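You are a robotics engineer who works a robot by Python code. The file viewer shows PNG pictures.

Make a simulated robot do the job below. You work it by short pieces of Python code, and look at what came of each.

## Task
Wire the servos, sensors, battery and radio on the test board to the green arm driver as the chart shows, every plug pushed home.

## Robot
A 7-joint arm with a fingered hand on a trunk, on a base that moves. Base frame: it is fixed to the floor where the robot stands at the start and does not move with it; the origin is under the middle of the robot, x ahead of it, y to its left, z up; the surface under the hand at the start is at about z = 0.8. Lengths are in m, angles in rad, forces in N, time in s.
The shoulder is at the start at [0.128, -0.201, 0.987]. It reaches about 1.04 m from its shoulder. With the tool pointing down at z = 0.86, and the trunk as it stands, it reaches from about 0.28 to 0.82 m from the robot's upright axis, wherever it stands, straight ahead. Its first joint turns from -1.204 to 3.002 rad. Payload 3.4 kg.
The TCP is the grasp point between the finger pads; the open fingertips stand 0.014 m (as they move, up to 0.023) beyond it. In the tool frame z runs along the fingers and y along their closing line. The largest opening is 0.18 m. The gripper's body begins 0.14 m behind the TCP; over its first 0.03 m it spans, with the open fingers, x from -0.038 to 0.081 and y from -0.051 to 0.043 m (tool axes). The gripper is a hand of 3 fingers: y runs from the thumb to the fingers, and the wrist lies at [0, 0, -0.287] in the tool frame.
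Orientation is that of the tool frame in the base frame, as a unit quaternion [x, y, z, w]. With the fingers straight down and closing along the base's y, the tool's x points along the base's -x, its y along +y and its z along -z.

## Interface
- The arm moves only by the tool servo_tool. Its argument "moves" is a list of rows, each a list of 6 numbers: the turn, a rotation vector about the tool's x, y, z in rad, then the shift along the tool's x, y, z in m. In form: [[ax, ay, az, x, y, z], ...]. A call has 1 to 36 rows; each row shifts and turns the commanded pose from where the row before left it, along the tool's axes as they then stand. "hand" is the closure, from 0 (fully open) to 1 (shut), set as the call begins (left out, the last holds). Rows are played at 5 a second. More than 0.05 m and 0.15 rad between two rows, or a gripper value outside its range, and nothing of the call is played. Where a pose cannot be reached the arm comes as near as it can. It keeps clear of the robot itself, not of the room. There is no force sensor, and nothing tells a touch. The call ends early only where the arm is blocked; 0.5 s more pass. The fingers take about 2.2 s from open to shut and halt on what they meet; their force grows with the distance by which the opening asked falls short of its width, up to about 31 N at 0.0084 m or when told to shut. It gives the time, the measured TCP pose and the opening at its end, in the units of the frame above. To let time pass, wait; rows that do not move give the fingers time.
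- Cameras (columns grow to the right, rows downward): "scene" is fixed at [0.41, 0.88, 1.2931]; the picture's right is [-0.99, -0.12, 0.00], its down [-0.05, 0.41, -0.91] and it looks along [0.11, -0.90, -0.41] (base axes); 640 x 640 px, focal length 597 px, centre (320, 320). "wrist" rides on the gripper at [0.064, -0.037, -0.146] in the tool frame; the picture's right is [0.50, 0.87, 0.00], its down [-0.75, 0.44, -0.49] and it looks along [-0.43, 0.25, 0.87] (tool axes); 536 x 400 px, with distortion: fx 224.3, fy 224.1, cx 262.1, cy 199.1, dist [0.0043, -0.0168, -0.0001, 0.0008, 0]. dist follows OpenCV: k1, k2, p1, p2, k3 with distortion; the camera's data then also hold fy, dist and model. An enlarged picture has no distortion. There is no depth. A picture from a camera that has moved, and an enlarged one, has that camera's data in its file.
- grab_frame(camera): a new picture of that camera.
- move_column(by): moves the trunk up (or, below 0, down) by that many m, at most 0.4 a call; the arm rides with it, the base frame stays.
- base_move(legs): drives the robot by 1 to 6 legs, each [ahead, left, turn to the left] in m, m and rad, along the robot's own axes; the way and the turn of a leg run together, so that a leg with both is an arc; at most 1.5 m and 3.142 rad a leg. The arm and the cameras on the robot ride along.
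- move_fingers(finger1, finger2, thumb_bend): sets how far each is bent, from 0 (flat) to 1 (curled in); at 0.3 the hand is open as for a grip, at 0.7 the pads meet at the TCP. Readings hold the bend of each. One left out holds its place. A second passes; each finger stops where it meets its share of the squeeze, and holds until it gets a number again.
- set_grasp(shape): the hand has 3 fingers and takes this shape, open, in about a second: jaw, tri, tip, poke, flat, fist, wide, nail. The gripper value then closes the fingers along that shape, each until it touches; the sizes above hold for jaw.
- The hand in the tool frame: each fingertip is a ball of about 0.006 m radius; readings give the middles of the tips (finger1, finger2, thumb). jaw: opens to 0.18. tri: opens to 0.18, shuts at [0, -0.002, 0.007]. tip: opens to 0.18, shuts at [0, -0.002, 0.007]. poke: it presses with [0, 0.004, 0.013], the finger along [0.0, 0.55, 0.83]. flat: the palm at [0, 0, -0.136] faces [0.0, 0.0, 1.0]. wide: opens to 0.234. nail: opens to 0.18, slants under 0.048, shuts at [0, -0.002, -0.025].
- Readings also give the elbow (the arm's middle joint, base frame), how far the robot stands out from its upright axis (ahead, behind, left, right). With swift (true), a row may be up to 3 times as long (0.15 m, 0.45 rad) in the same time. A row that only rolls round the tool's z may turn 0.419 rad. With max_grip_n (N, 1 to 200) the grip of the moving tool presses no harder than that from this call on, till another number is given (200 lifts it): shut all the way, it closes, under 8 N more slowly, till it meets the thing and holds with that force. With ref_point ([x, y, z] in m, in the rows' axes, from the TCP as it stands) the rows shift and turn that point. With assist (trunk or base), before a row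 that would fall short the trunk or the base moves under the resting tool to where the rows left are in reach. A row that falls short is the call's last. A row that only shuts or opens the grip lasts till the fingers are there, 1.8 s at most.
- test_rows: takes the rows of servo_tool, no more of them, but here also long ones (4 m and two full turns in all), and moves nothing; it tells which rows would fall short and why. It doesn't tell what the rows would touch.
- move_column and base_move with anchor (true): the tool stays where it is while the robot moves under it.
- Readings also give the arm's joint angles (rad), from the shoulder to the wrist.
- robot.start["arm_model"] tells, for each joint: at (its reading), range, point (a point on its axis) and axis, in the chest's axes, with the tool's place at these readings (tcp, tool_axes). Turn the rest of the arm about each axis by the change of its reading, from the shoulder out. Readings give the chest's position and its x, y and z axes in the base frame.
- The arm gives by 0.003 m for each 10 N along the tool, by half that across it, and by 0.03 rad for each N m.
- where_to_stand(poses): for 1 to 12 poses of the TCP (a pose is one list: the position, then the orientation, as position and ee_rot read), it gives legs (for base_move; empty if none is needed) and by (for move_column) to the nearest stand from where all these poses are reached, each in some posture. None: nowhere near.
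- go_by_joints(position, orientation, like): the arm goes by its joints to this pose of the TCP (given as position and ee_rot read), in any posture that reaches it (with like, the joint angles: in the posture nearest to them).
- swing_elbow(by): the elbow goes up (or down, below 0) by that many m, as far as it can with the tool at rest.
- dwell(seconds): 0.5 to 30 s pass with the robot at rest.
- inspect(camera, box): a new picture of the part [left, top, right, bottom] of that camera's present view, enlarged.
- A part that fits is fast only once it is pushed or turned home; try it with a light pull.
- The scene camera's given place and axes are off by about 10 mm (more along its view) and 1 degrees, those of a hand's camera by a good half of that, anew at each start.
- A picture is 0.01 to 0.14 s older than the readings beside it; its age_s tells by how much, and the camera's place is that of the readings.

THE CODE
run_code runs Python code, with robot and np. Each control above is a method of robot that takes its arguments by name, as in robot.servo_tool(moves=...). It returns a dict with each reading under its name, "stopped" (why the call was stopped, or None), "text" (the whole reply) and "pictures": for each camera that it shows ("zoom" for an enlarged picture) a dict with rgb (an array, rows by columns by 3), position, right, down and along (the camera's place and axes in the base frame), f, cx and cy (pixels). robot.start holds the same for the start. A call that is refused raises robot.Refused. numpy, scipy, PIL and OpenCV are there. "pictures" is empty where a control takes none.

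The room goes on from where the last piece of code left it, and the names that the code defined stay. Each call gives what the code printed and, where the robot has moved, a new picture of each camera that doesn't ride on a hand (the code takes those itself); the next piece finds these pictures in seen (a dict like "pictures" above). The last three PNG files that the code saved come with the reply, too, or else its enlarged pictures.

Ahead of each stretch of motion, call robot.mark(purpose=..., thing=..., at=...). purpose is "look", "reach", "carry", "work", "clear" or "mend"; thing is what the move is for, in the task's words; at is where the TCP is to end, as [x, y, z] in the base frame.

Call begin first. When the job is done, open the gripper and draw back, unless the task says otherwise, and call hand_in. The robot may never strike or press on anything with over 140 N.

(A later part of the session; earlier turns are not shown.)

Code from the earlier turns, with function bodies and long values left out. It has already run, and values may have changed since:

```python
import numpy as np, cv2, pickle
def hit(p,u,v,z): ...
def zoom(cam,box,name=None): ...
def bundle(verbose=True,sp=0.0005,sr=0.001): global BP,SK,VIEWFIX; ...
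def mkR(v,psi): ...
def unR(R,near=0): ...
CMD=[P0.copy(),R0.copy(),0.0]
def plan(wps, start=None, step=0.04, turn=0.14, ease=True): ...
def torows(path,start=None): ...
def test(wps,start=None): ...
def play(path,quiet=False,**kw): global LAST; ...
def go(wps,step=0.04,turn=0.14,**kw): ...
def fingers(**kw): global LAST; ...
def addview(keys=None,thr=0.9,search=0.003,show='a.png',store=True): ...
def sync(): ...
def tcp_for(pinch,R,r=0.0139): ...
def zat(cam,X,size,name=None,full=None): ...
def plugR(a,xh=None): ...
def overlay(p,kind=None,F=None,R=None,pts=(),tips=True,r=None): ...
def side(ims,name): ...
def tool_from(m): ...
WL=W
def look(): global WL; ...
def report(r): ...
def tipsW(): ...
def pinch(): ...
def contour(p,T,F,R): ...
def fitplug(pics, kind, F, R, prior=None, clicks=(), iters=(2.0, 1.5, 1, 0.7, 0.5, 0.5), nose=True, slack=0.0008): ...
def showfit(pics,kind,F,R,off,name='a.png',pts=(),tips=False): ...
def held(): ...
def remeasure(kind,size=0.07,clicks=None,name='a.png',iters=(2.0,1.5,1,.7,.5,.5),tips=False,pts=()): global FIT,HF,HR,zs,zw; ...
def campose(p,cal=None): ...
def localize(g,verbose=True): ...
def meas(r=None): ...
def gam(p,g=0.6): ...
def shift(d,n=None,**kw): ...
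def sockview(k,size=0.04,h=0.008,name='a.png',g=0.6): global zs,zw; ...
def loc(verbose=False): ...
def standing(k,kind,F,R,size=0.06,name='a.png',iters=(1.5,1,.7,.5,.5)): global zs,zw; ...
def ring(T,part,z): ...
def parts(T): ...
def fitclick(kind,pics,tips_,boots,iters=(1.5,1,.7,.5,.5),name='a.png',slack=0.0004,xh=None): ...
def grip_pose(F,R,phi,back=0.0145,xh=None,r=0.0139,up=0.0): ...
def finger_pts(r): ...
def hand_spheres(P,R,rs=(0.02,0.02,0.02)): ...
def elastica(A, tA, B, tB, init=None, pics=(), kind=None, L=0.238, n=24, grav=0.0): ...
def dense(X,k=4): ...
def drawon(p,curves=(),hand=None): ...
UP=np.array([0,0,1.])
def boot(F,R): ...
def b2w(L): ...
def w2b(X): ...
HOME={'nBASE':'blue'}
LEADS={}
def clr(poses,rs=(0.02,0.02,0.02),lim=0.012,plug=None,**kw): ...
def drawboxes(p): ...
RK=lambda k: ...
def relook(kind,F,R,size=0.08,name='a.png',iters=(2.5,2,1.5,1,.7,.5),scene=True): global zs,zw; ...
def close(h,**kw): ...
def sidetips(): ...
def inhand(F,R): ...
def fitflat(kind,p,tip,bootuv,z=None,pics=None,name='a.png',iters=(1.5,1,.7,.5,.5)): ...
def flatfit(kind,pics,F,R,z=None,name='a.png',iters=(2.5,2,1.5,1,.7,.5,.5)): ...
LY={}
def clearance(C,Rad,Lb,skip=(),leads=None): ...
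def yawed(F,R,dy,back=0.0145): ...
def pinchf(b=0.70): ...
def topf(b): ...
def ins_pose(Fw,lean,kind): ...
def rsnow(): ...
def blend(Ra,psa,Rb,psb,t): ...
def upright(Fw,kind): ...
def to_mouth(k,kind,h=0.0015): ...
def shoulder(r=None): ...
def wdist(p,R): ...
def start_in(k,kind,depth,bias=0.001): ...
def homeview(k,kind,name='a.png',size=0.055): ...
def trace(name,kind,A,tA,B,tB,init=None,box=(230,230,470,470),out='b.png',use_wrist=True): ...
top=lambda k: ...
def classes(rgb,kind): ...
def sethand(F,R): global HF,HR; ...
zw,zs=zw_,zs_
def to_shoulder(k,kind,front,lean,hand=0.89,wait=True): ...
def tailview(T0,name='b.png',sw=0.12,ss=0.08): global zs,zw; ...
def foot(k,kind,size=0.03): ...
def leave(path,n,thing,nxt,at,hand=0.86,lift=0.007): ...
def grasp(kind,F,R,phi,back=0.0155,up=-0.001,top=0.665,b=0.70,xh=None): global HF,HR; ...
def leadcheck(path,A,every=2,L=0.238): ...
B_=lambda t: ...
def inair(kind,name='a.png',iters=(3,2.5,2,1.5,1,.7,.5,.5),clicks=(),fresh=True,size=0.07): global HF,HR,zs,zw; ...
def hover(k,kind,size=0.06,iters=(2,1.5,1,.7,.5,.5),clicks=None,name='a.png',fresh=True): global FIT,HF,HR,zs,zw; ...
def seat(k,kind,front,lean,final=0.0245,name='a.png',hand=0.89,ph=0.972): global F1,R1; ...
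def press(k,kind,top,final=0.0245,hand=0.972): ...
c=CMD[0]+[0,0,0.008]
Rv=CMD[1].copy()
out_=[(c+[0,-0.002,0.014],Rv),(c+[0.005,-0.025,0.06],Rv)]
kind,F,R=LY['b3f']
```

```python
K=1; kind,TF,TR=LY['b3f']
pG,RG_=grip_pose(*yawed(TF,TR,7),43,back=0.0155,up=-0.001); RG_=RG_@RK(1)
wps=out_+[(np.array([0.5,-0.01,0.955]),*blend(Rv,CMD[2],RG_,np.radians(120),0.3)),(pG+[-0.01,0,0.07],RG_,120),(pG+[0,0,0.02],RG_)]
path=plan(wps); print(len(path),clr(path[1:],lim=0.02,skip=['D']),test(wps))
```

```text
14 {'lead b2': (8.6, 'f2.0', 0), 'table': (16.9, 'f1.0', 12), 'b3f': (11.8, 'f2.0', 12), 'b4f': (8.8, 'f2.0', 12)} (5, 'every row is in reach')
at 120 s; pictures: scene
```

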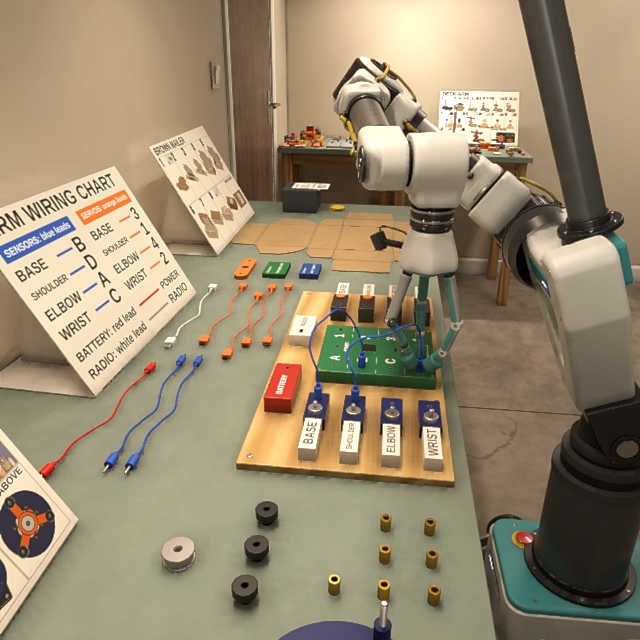

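```python
leave(path,3,'blue plug in socket D','third blue lead, first plug',pG,hand=0.872,lift=0.004)
TF2,TR2=relook('blue',TF,TR); side([foot(k,'blue') for k in ('nSH','D')],'b.png')
```

```text
t 125.5 stop None p [0.6956 0.0299 0.835 ] err mm [-0.5 -0.1 -0.2] (read [-0.1 -0.7  1.5] ) mrad [1.4 0.8 0.8] q [ 2.34 -0.35 -2.23  0.69 -1.34  1.96  0.14]
   bend [0.65, 0.65, 0.64] tips [[14.9, 9.3, 7.2], [-15.1, 9.1, 7.0], [0.0, -18.4, 7.0]]
  n 3 true err mm [-1.1 -1.4  0.5] front above [361.7 -53.2  -7.2]
F [0.6957 0.0145 0.8057] moved [-0.3  0.3 -0.6] head -90.3 pitch down 2.1 x [ 1.     -0.0046  0.001 ] off [ 0.2 -0.1  0.2] [50, 51]
at 126 s; pictures: scene, a.png, b.png
```

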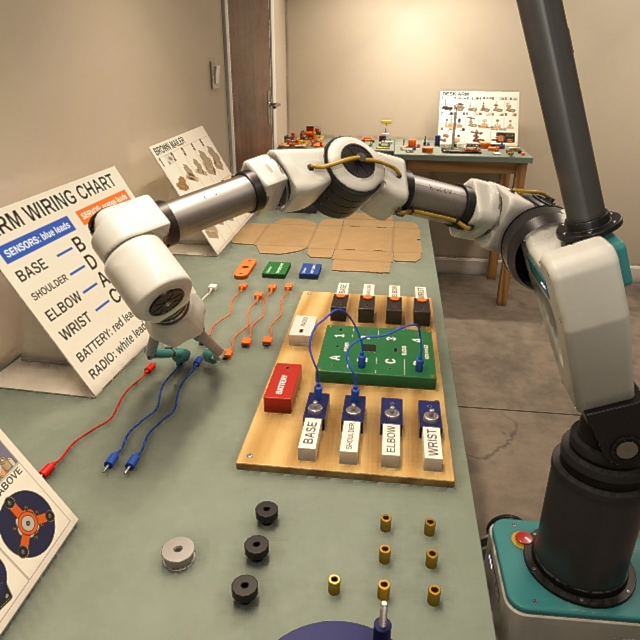

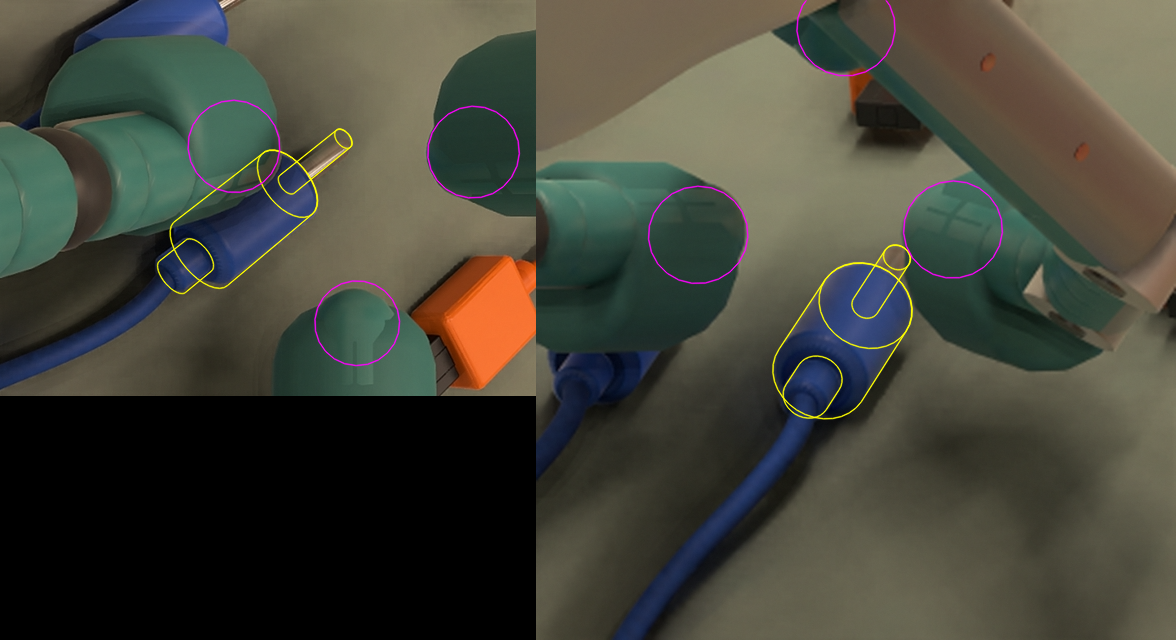

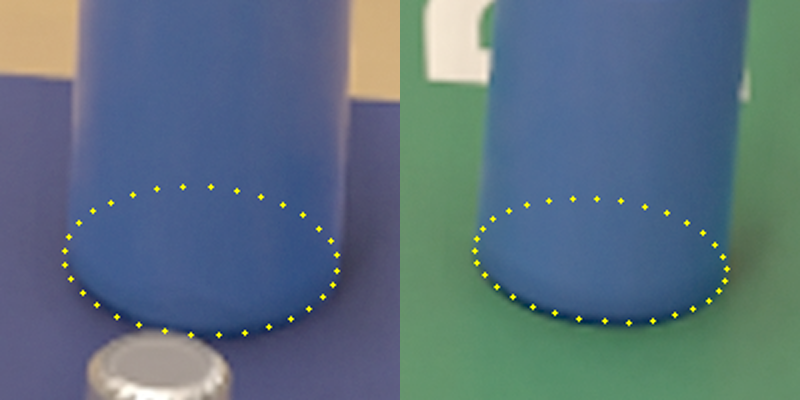

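```python
Fg,Rg=yawed(np.array([0.6957,0.0145,0.8058]),plugR([-0.005,-1,0]),7)
grasp('blue',Fg,Rg,43,up=-0.0017,top=0.658)
```

```text
t 128.3 stop None p [0.6983 0.0293 0.818 ] err mm [ 2.7 -1.1  4. ] (read [ 1.6 -0.7  3.6] ) mrad [-5.3 -2.5 -6.8] q [ 2.31 -0.36 -2.25  0.69 -1.35  1.94  0.15]
   bend [0.66, 0.68, 0.67] tips [[15.0, 9.3, 3.9], [-8.5, 4.6, 8.8], [0.4, -12.8, 6.3]]
  n 2 true err mm [ 1.3 -0.9  3.8] front above [363.7 -52.3 -25. ]
F [0.702  0.0104 0.805 ] moved [ 4.3 -2.2 -0.8] head -77.4 pitch down -0.6 x [ 0.9759  0.2181 -0.0025] off [0.1 0.  0. ] [44, 9]
phi 43.3 skew -6.3 pinch side/up/back [-0.1  3.7 17.8] x axis [-0.99  0.08 -0.08]
at 128 s; pictures: scene, a.png
```

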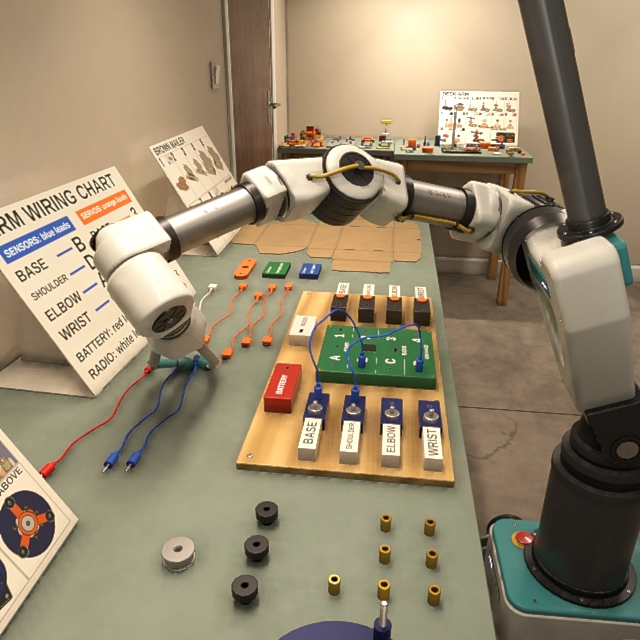

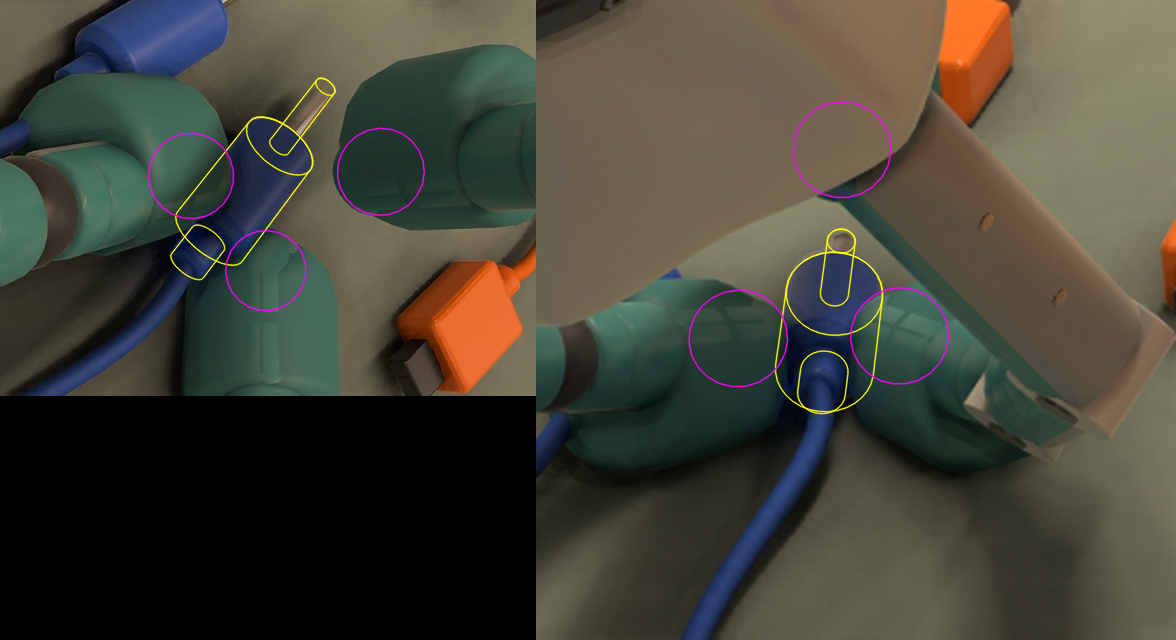

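```python
robot.mark(purpose='mend',thing='third blue lead, first plug',at=CMD[0].tolist())
Fn,Rn=held()
fingers(thumb_bend=0.658,finger2=0.658); loc(); print('tips z',tipsW()[:,2])
TF2,TR2=relook('blue',Fn,Rn); inhand(TF2,TR2);
```

```text
t 129.5 stop None p [0.6968 0.033  0.8205] err mm [1.2 2.6 6.5] (read [2.6 1.9 6.1] ) mrad [-4.2 -9.7 -6.7] q [ 2.31 -0.37 -2.25  0.68 -1.35  1.94  0.15]
   bend [0.66, 0.67, 0.68] tips [[15.0, 9.3, 3.9], [-10.4, 2.6, 11.2], [-0.6, -16.4, 11.2]]
  n 2 true err mm [1.7 1.7 6.9] front above [367.5 -51.6 -26.3]
tips z [0.8311 0.8075 0.8069]
F [0.7028 0.01   0.8051] moved [ 0.8 -0.4  0.1] head -82.3 pitch down 0.1 x [ 0.991   0.1336 -0.0026] off [ 0.1 -0.1  0.2] [54, 27]
phi 42.5 skew -1.2 pinch side/up/back [-0.8  2.1 19.9] x axis [-1.    0.02 -0.01]
at 130 s; pictures: scene, a.png
```

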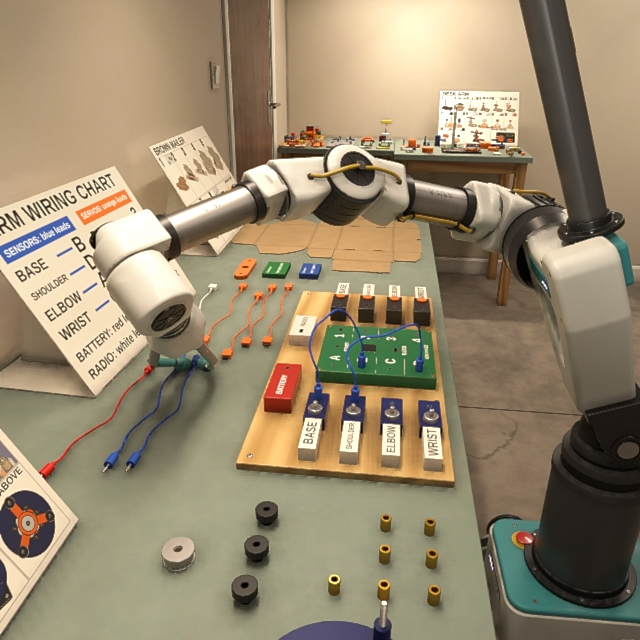

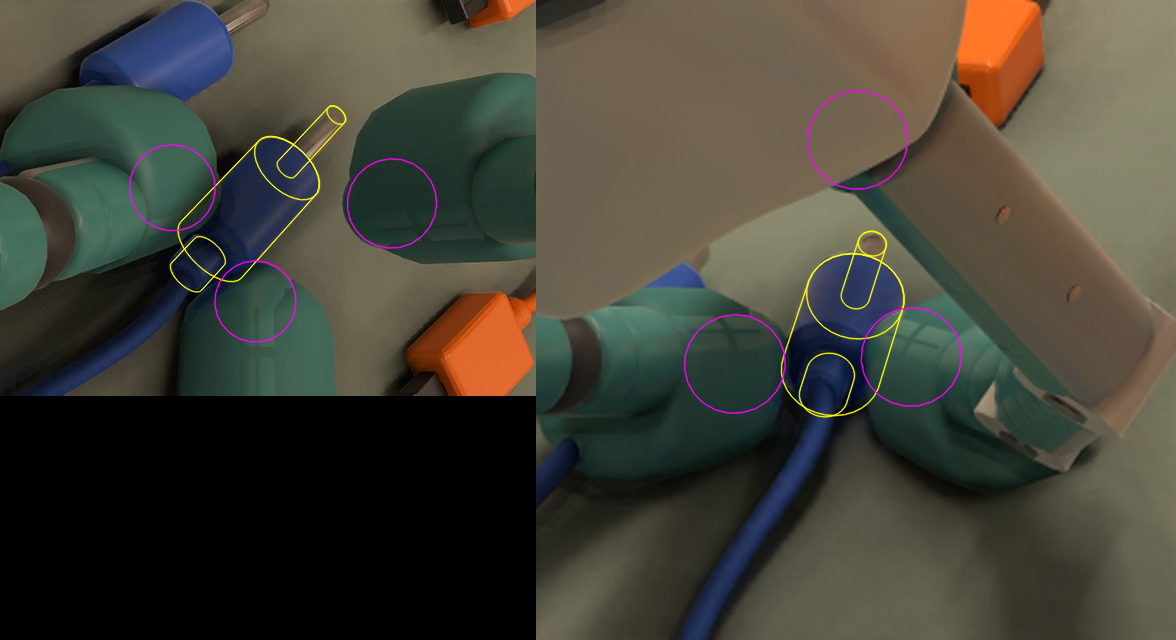

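```python
F4,R4=hit(zw,225,35,0.806),None
A=hit(zw,262,8,0.806); B=hit(zw,160,52,0.806); print(A,B)
a=(A-B)/np.linalg.norm(A-B); z4=zat('wrist',B,0.08,full=WL)
F4,R4=flatfit('blue',[z4],B+0.01*a,plugR(a),z=0.8055,name='a.png'); LY['b4f']=('blue',F4,R4)
for dy in (0,5,10):
    p,Rg=grip_pose(*yawed(TF2,plugR([TR2[0,2],TR2[1,2],0]),dy),44,back=0.015,up=0.001); Rg=Rg@RK(1); print(dy,clr([(p,Rg)],rs=(0.017,)*3,skip=['b3f']),wdist(p,Rg))
```

```text
[0.7253 0.0013 0.806 ] [0.728  0.0218 0.806 ]
F [0.726  0.0136 0.8055] head -91.9 off [0. 0. 0.] [62]
0 {'table': (-1.2, 'f1.0', 0), 'b4f': (-2.7, 'f2.0', 0)} 0.6939671634393267
5 {'table': (-1.2, 'f1.0', 0), 'b4f': (-1.3, 'f2.0', 0)} 0.6780597648927442
10 {'table': (-1.2, 'f1.0', 0), 'b4f': (0.0, 'f2.0', 0)} 0.6615530880173915
at 130 s; pictures: a.png
```

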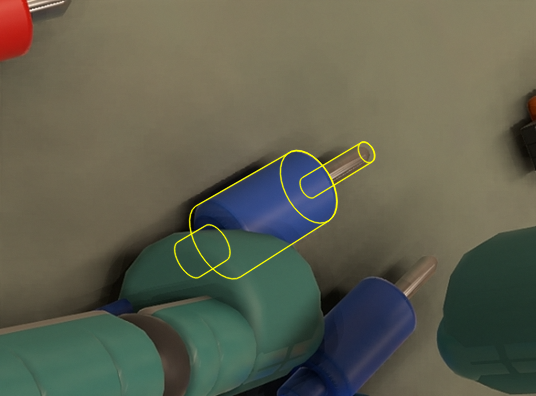

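```python
Fg,Rg=yawed(TF2,plugR([TR2[0,2],TR2[1,2],0]),2)
pG,RG_=grip_pose(Fg,Rg,44,back=0.0148,up=0.0012); RG_=RG_@RK(1); print((pG-CMD[0])*1e3)
psi=unR(RG_,CMD[2])[1]; c=CMD[0].copy()
play([(c+[0.001,0.002,0.008],CMD[1],CMD[2]),(pG+[-0.001,0.002,0.002],RG_,psi),(pG+[-0.001,0,0],RG_,psi)]); loc(); print('tips z',tipsW()[:,2])
TF3,TR3=relook('blue',TF2,TR2); inhand(TF3,TR3);
```

```text
[ 5.1336 -5.5442  2.2221]
t 130.9 stop None p [0.7004 0.0254 0.8194] err mm [0.7 0.5 3.2] (read [ 1.8 -0.1  1.9] ) mrad [-2.5 -1.3 -9.9] q [ 2.34 -0.32 -2.22  0.77 -1.36  1.9   0.15]
   bend [0.66, 0.66, 0.65] tips [[15.0, 9.3, 3.9], [-13.3, 8.1, 9.0], [-0.1, -15.4, 5.6]]
  n 2 true err mm [0.7 0.5 3.2] front above [371.3 -57.8 -28.2]
tips z [0.8294 0.8077 0.8099]
F [0.7046 0.0103 0.805 ] moved [ 1.8  0.4 -0.1] head -89.5 pitch down 1.7 x [ 0.9999  0.0086 -0.0067] off [0.2 0.  0.1] [51, 14]
phi 42.1 skew 8.6 pinch side/up/back [ 3.7  4.  15.2] x axis [-0.99 -0.1   0.11]
at 133 s; pictures: scene, a.png
```

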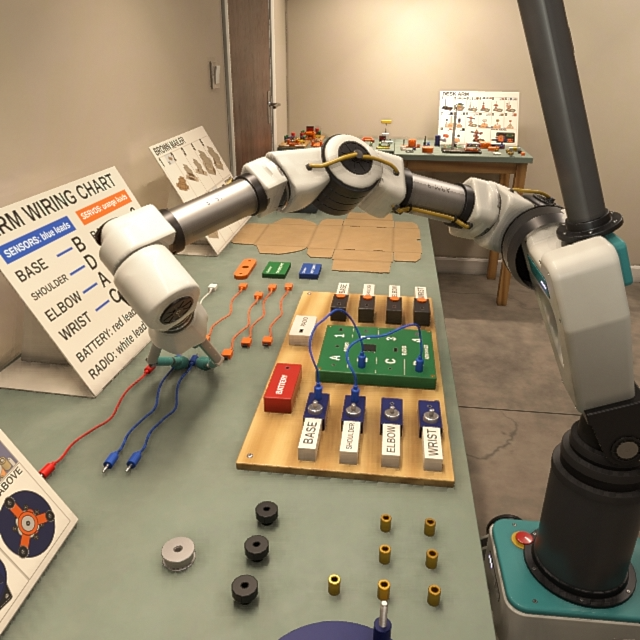

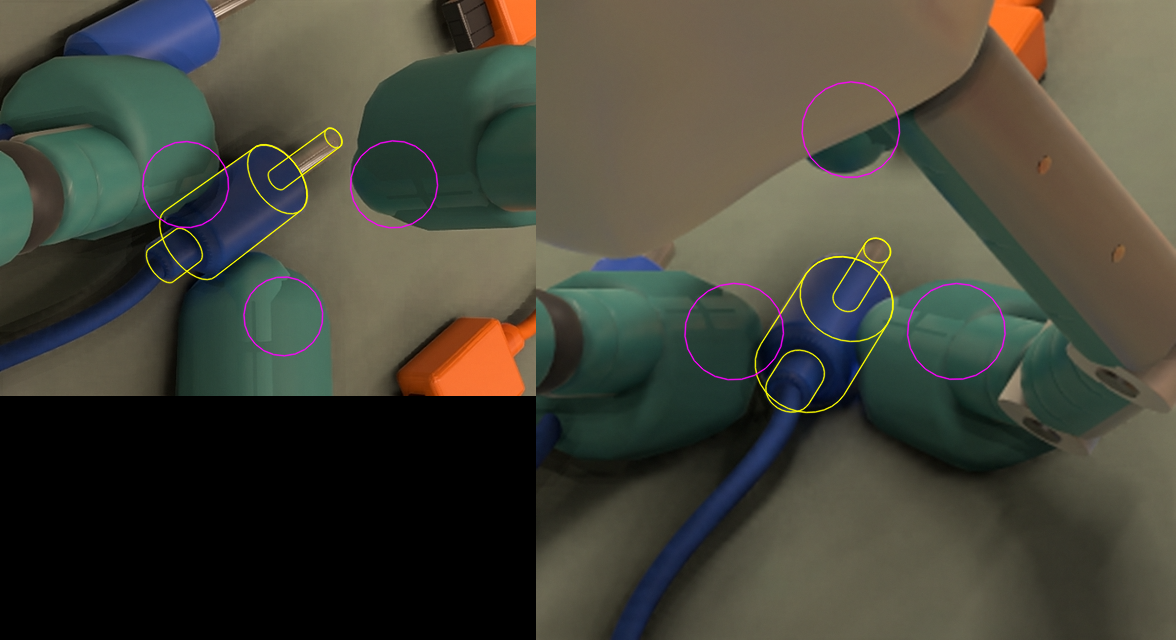

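```python
LAST=robot.dwell(seconds=0.5); report(LAST); loc(); print('tips z',tipsW()[:,2])
TF3,TR3=relook('blue',TF3,TR3); inhand(TF3,TR3);
```

```text
t 133.3 stop None p [0.7011 0.025  0.8179] err mm [1.4 0.2 1.7] (read [2.2 0.2 1.7] ) mrad [-1.7 -4.3 -8.3] q [ 2.34 -0.32 -2.22  0.77 -1.36  1.9   0.15]
   bend [0.66, 0.65, 0.64] tips [[15.0, 9.3, 3.9], [-11.1, 10.7, 10.9], [0.5, -17.8, 6.4]]
  n 2 true err mm [1.4 0.2 1.7] front above [372.1 -58.2 -29.7]
tips z [0.8279 0.8072 0.8074]
F [0.7041 0.0101 0.8049] moved [-0.5 -0.2 -0.1] head -88.0 pitch down 3.3 x [ 0.9993  0.0355 -0.0049] off [ 0.2 -0.   0.1] [54, 28]
phi 40.6 skew 7.2 pinch side/up/back [ 1.5  1.8 13.3] x axis [-0.99 -0.08  0.1 ]
at 134 s; pictures: scene, a.png
```

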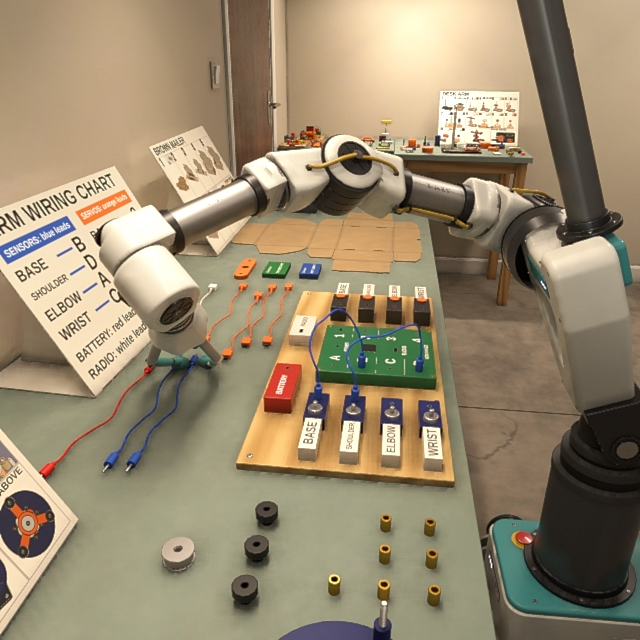

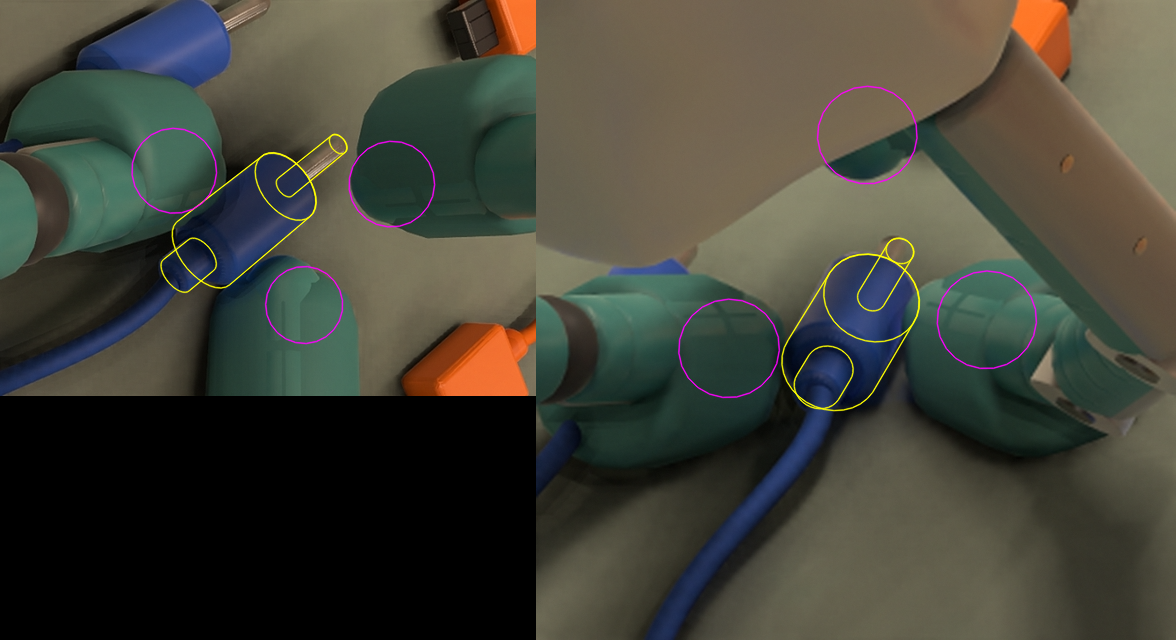

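```python
pinchf(); loc(); print('tips z',tipsW()[:,2])
TF3,TR3=relook('blue',TF3,TR3); HF,HR=inhand(TF3,TR3)
```

```text
t 134.7 stop None p [0.7013 0.0246 0.8181] err mm [ 1.6 -0.2  1.9] (read [ 1.9 -0.6  1.8] ) mrad [ 0.2 -3.8 -8.4] q [ 2.34 -0.32 -2.22  0.77 -1.36  1.9   0.15]
   bend [0.65, 0.73, 0.68] tips [[16.7, 9.0, 5.2], [4.1, 1.8, 3.4], [-0.2, -9.1, 5.9]]
  n 2 true err mm [ 1.6 -0.2  1.9] front above [372.3 -58.5 -29.5]
tips z [0.8281 0.819  0.8106]
F [0.7004 0.0083 0.8051] moved [-3.7 -1.8  0.1] head -82.5 pitch down 2.2 x [0.9914 0.1307 0.0016] off [-0. -0.  0.] [5, 3]
phi 41.8 skew 1.7 pinch side/up/back [-7.7  9.  13.3] x axis [-1.   -0.02  0.02]
at 135 s; pictures: scene, a.png
```

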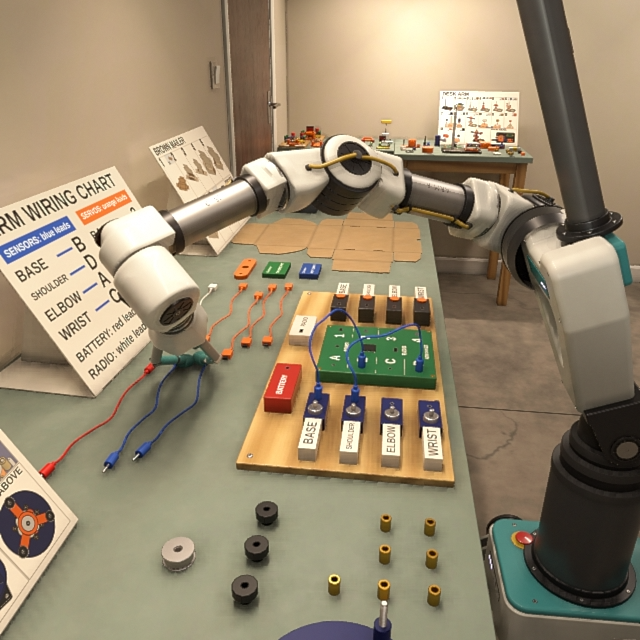

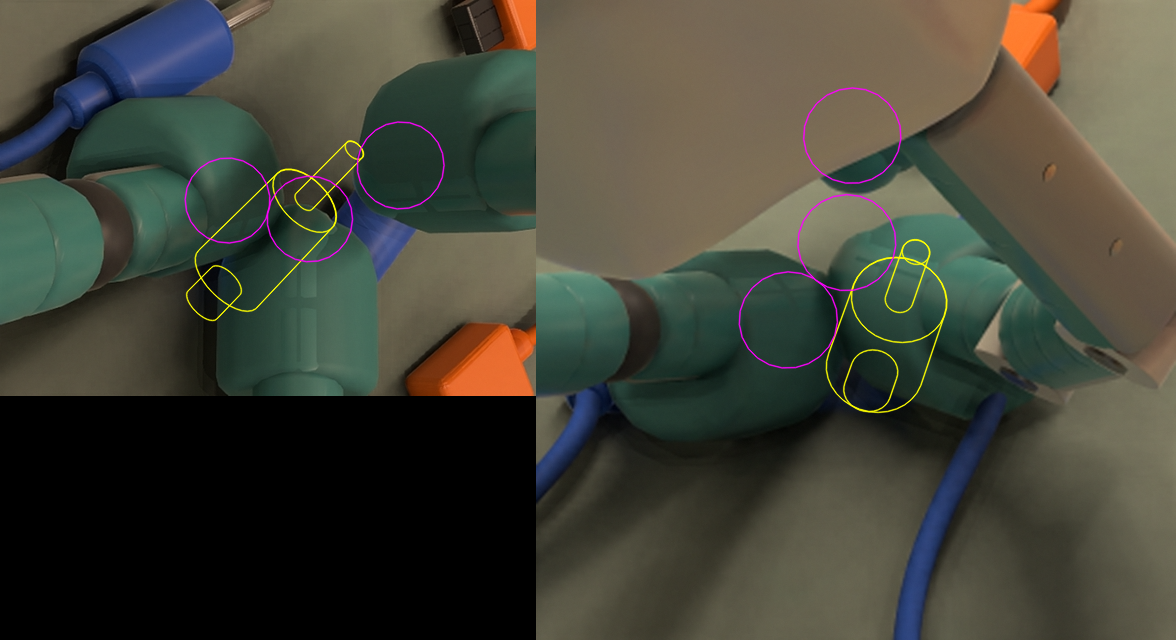

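```python
go([(CMD[0]+[-0.004,0.004,0.04],CMD[1])],hand=0.865,step=0.02); loc()
side([WL['rgb'],zoom('scene',[90,310,270,490])['rgb']],'a.png')
tailview(np.array([0.68,0.005,0.806]))
```

```text
t 136.4 stop None p [0.697  0.0281 0.8591] err mm [ 1.2 -0.8  3. ] (read [ 1.7 -0.1  2. ] ) mrad [-0.2 -2.3 -8.4] q [ 2.4  -0.32 -2.2   0.76 -1.35  1.94  0.11]
   bend [0.65, 0.65, 0.65] tips [[16.2, 9.5, 8.3], [-15.6, 9.0, 6.7], [-0.1, -18.4, 6.4]]
  n 6 true err mm [ 1.4 -1.1  2.1] front above [361.1 -53.2  10.8]
at 136 s; pictures: scene, a.png, b.png
```

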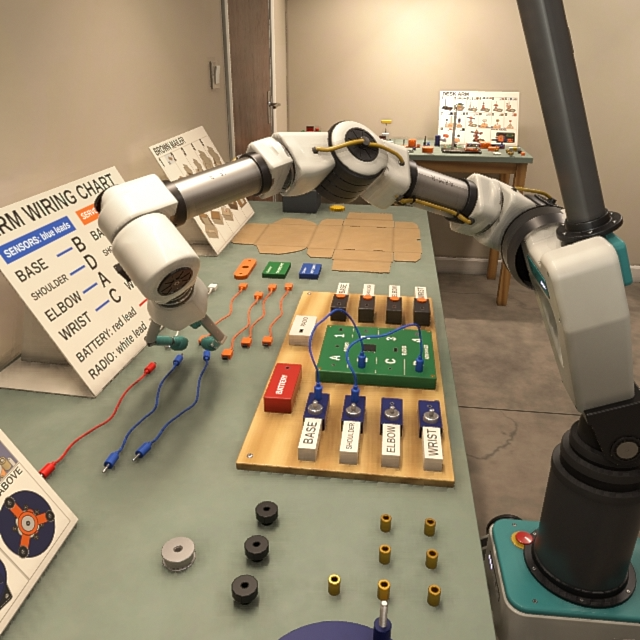

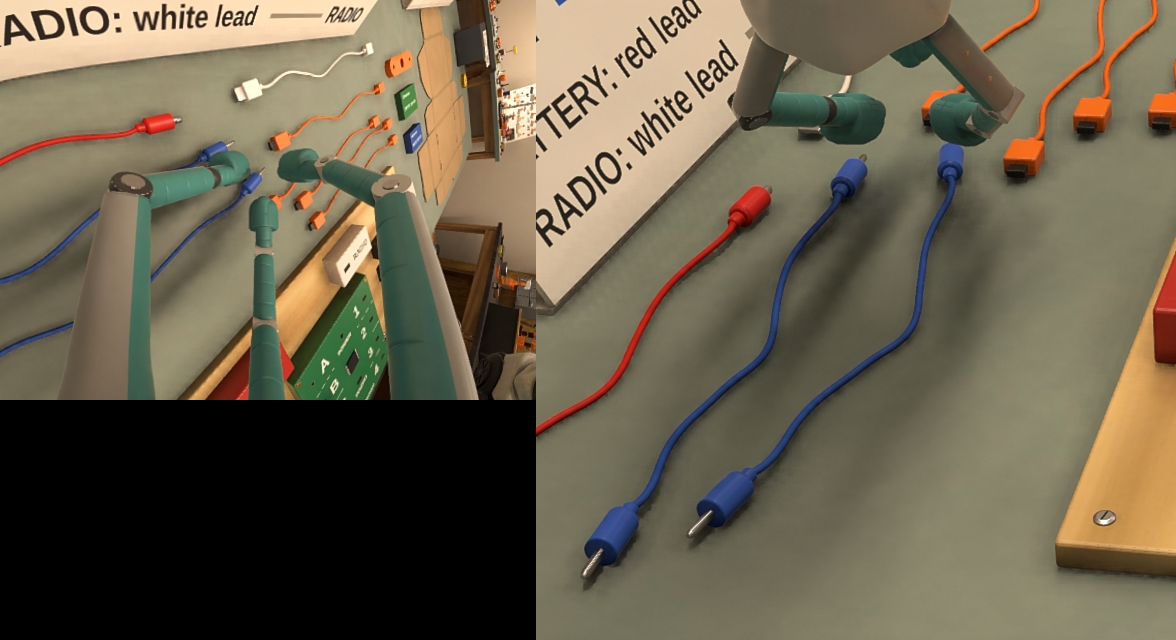

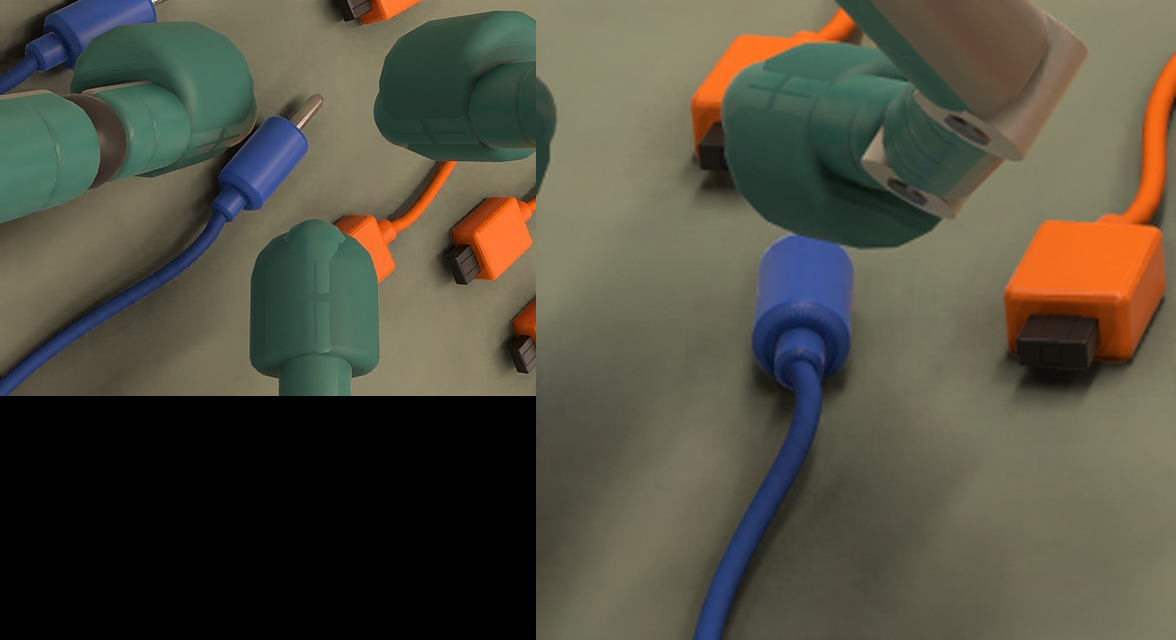

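```python
TF,TR=fitclick('blue',[zw,zs],[(318,99),None],[(222,208),(262,365)],name='b.png')
TR=plugR([TR[0,2],TR[1,2],0]); LY.pop('b3f'); LY.pop('b3n')
for k,(x,y,h) in dict(o1n=(0.594,-0.056,1),o2n=(0.6305,-0.048,1),o3n=(0.654,0.0,1),o4n=(0.7067,-0.047,1)).items(): LY[k]=('orange',np.array([x,y,0.8048]),plugR([0,h,0]))
K=0; pG,RG_=grip_pose(TF,TR,43,back=0.0155,up=-0.0005)
sync(); wps=[(pG+[0,0,0.035],RG_,13),(pG+[0,0,0.018],RG_)]
path=plan(wps,turn=0.14); print(len(path),clr(path,lim=0.015),clr([(pG,RG_)],rs=(.0185,)*3),test(wps+[(pG-[0,0,0.003],RG_)]))
```

```text
F [ 0.6895 -0.0081  0.8054] head -77.8 pitch down 1.7 x [0.9774 0.2115 0.0002] off [ 0.  -0.1  0.1] [59, 51]
17 {'table': (14.4, 'f0.0', 16), 'b4f': (14.8, 'f1.0', 16), 'o3n': (9.4, 'f0.0', 16)} {'table': (-3.0, 'f0.0', 0), 'b4f': (5.3, 'f1.0', 0), 'o3n': (3.6, 'f0.0', 0)} (6, 'every row is in reach')
at 136 s; pictures: scene, b.png
```

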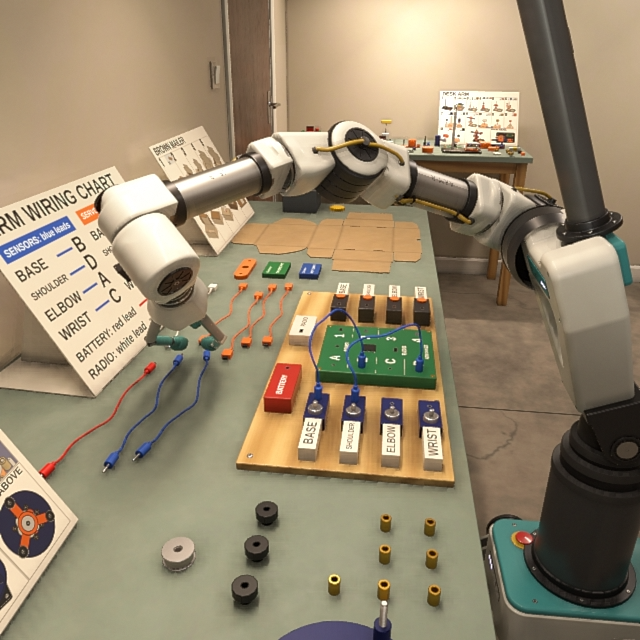

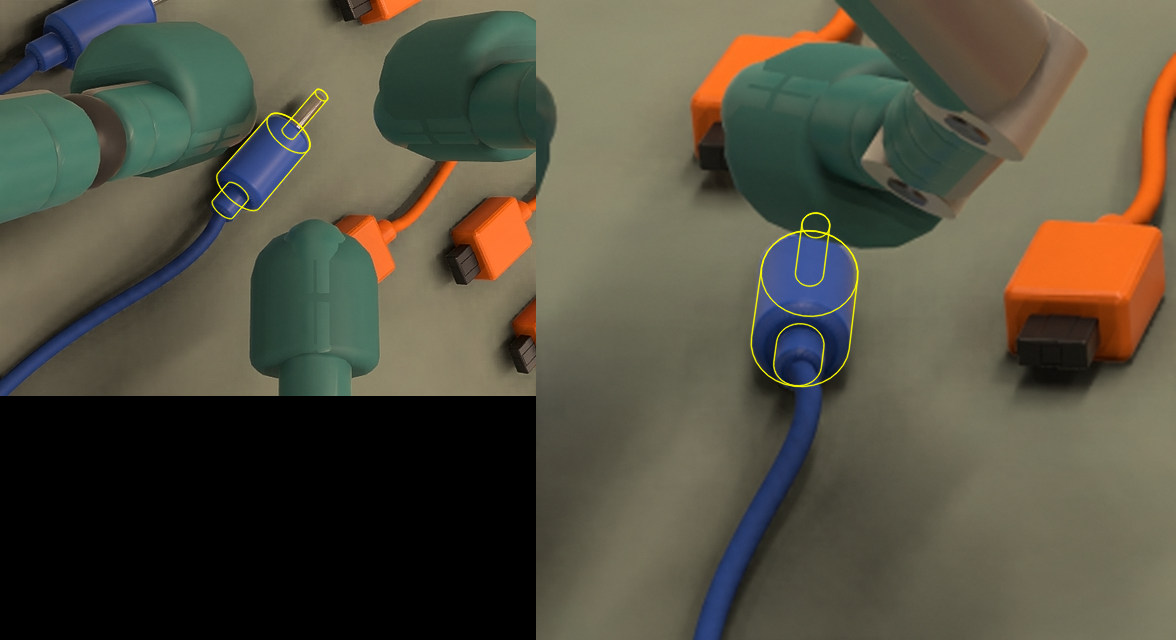

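```python
robot.mark(purpose='mend',thing='third blue lead, first plug',at=pG.tolist())
play(path); loc(); TF2,TR2=relook('blue',TF,TR,name='b.png')
TF2[2]=np.clip(TF2[2],0.8053,0.8063); TR2=plugR([TR2[0,2],TR2[1,2],0])
pG,RG_=grip_pose(TF2,TR2,43,back=0.015,up=-0.0003)
sync(); go([(pG,RG_)],step=0.008); loc(); print('tips z',tipsW()[:,2])
TF3,TR3=relook('blue',TF2,TR2); inhand(TF3,TR3);
```

```text
t 140.6 stop None p [0.684  0.0093 0.8309] err mm [-2.1  1.9 -1.8] (read [-0.9  3.4  0.1] ) mrad [-0.6  0.1  2. ] q [ 2.46 -0.28 -2.28  0.97 -1.26  1.83  2.28]
   bend [0.65, 0.65, 0.65] tips [[16.2, 9.5, 8.3], [-15.6, 9.0, 6.7], [-0.1, -18.4, 6.4]]
no landmarks
  n 0 true err mm [-2.1  1.9 -1.8] front above [351.9 -67.2 -20.5]
F [ 0.6892 -0.0062  0.805 ] moved [-0.3  1.9 -0.4] head -74.8 pitch down 3.6 x [0.9652 0.2614 0.0019] off [ 0.7 -0.3  0.9] [52, 51]
t 141.9 stop None p [0.6867 0.0086 0.8168] err mm [ 1.5 -0.   1.9] (read [ 2.2 -1.   2.9] ) mrad [-0.3  3.6  4.6] q [ 2.46 -0.27 -2.28  1.02 -1.28  1.78  2.28]
   bend [0.65, 0.65, 0.65] tips [[15.7, 8.4, 7.0], [-15.6, 7.9, 7.2], [-0.1, -18.4, 6.4]]
no landmarks
  n 0 true err mm [ 1.5 -0.   1.9] front above [355.2 -67.8 -34.6]
tips z [0.8059 0.806  0.8259]
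F [ 0.6902 -0.0073  0.8051] moved [ 1.  -1.1 -0.2] head -75.3 pitch down 2.8 x [0.9672 0.254  0.    ] off [-0.2 -0.3  0.4] [67, 50]
phi 40.3 skew 0.7 pinch side/up/back [-0.6  0.1 16.6] x axis [-1.   -0.01  0.01]
at 142 s; pictures: scene, b.png, a.png
```

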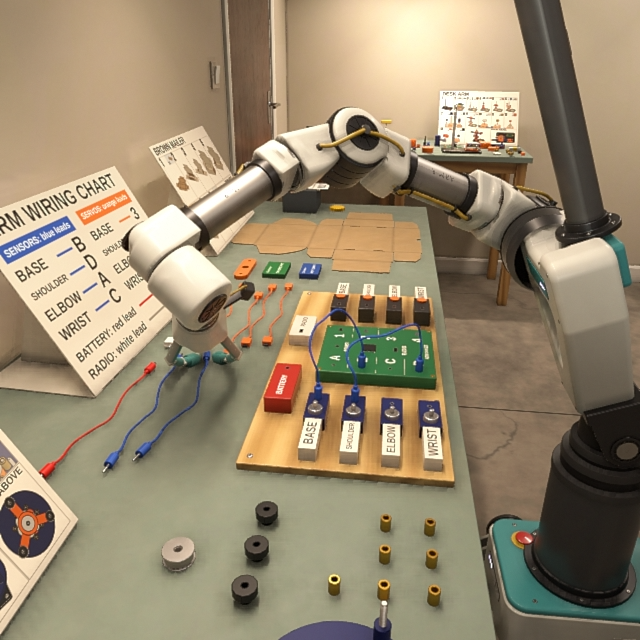

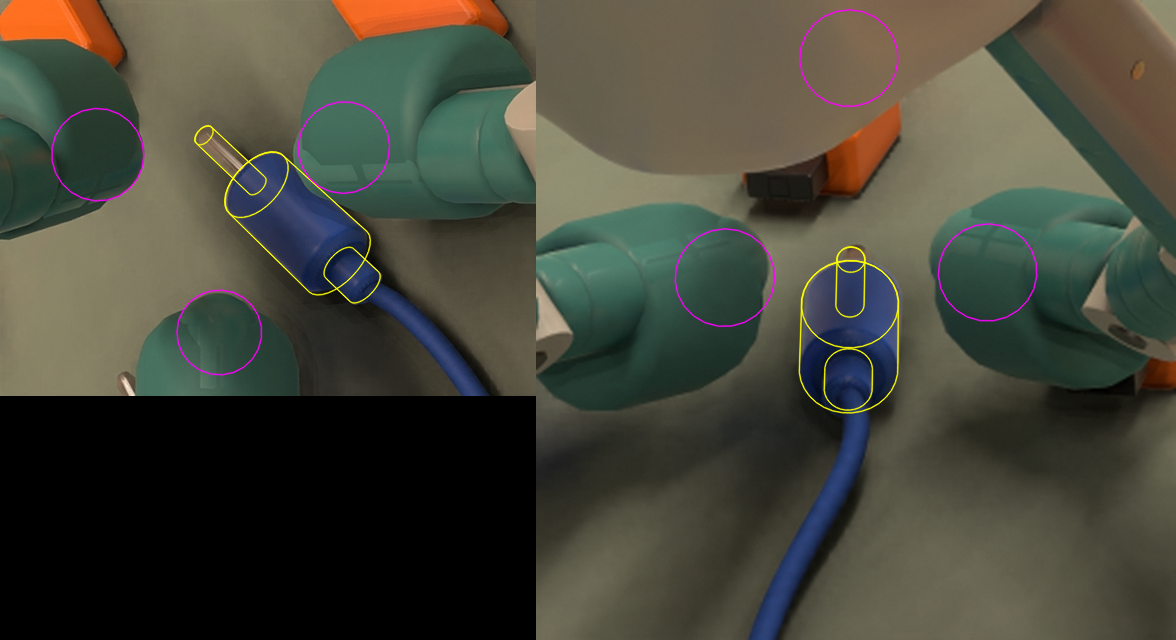

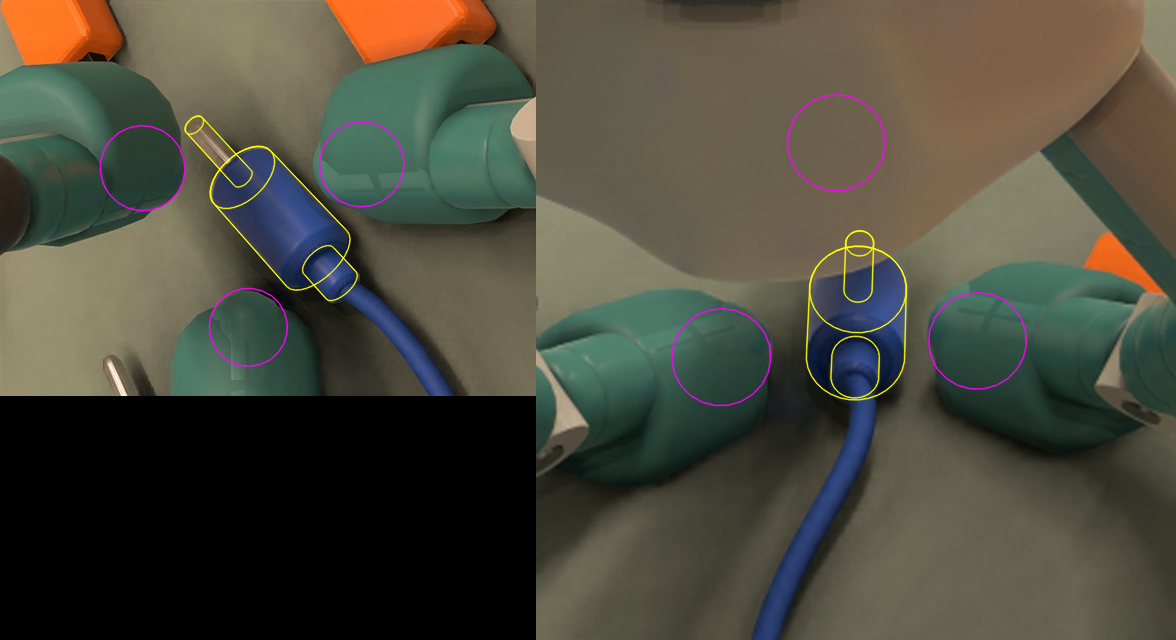

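```python
fingers(finger1=0.7,finger2=0.7,thumb_bend=0.658); loc()
TF3,TR3=relook('blue',TF3+0.002*TR3[:,2],TR3); HF,HR=inhand(TF3,TR3)
```

```text
t 142.8 stop None p [0.6868 0.0082 0.8164] err mm [ 1.6 -0.4  1.5] (read [ 2.3 -1.4  2.5] ) mrad [-0.2  3.9  4.3] q [ 2.46 -0.27 -2.28  1.02 -1.28  1.78  2.28]
   bend [0.67, 0.68, 0.65] tips [[10.6, 4.6, 10.2], [-9.8, 3.8, 9.8], [0.8, -17.4, 6.9]]
no landmarks
  n 0 true err mm [ 1.6 -0.4  1.5] front above [355.2 -68.2 -35. ]
F [ 0.6926 -0.0108  0.8031] moved [ 1.9 -1.6 -1.9] head -72.7 pitch down 9.0 x [0.9553 0.2957 0.0067] off [-0.1  0.  -0.1] [27, 12]
phi 34.0 skew -1.9 pinch side/up/back [ 0.6  0.9 15.8] x axis [-1.    0.01 -0.03]
at 143 s; pictures: scene, a.png
```

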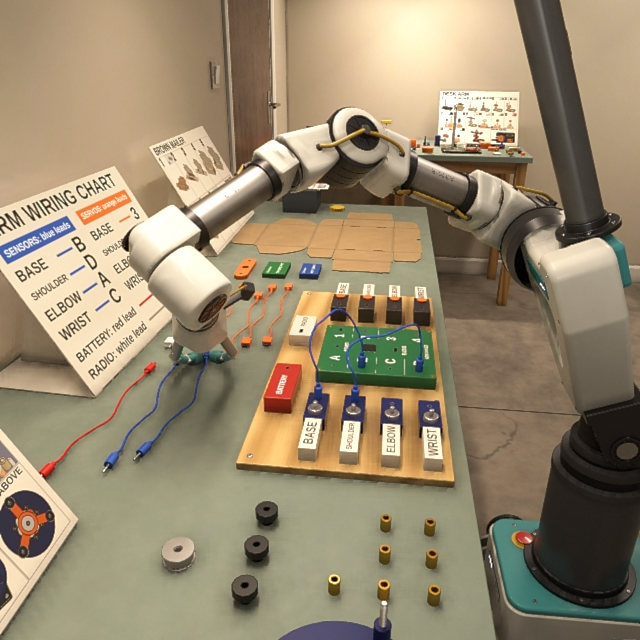

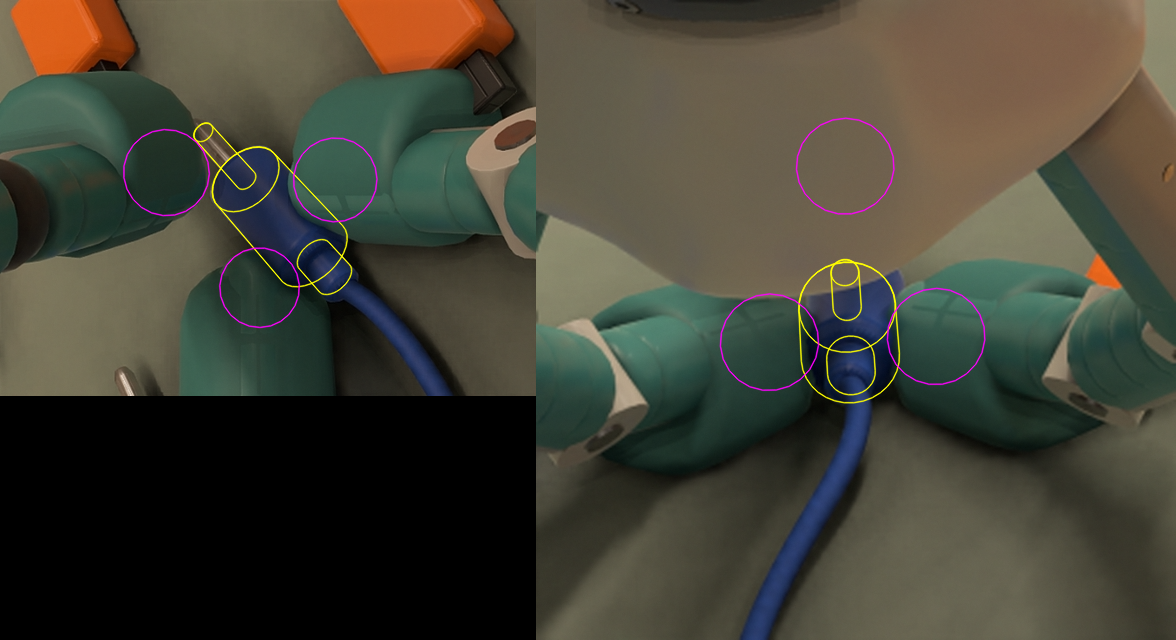

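```python
sethand(np.array([0.6909,-0.0098,0.8053]),plugR([np.cos(np.radians(-75)),np.sin(np.radians(-75)),0]))
tgt=SK['A']; pI,RI=ins_pose(tgt+[0,0,0.0195],-70,'blue'); B_=lambda t:blend(CMD[1],CMD[2],RI,np.radians(20),t)
wps=[(np.array([0.68,0.015,0.875]),*B_(0.1)),(np.array([0.57,0.055,1.0]),*B_(0.75))]
w2=[(np.array([0.49,0.01,0.92]),RI,20),(pI+[0.003,-0.018,0.012],RI),(pI,RI)]
path=plan(wps+w2,step=0.03); print(clr(path[2:],rs=rsnow(),plug='blue',lim=0.02),clr([(pI-[0,0,0.012],RI)],rs=rsnow()),test(wps+w2+[(pI-[0,0,0.014],RI)]))
robot.mark(purpose='carry',thing='third blue lead to driver socket A',at=pI.tolist())
go(wps,step=0.035); loc(); inair('blue')
```

```text
{'driver': (5.8, 'tip', 14), 'lead b1': (11.9, 'f0.1', 14)} {'driver': (2.7, 'f2.0', 0)} (5, 'every row is in reach')
t 146.1 stop None p [0.5707 0.0549 1.0011] err mm [ 0.7 -0.1  1.1] (read [1.  0.8 2.4] ) mrad [ 3.3  4.  -2.1] q [ 2.52  0.44 -1.73  1.4  -0.78  1.55  2.22]
   bend [0.67, 0.67, 0.65] tips [[10.2, 6.1, 10.4], [-9.4, 4.4, 9.4], [0.8, -17.4, 6.9]]
  n 4 true err mm [ 0.7 -0.5  1.6] front above [101.5  -4.2 146. ]
[-0.2 -0.1  0.1] [42, 27]
phi 37.4 skew -1.3 pinch side/up/back [-0.5  0.4 14.7] x axis [-1.    0.01 -0.02]
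at 146 s; pictures: scene, a.png
```

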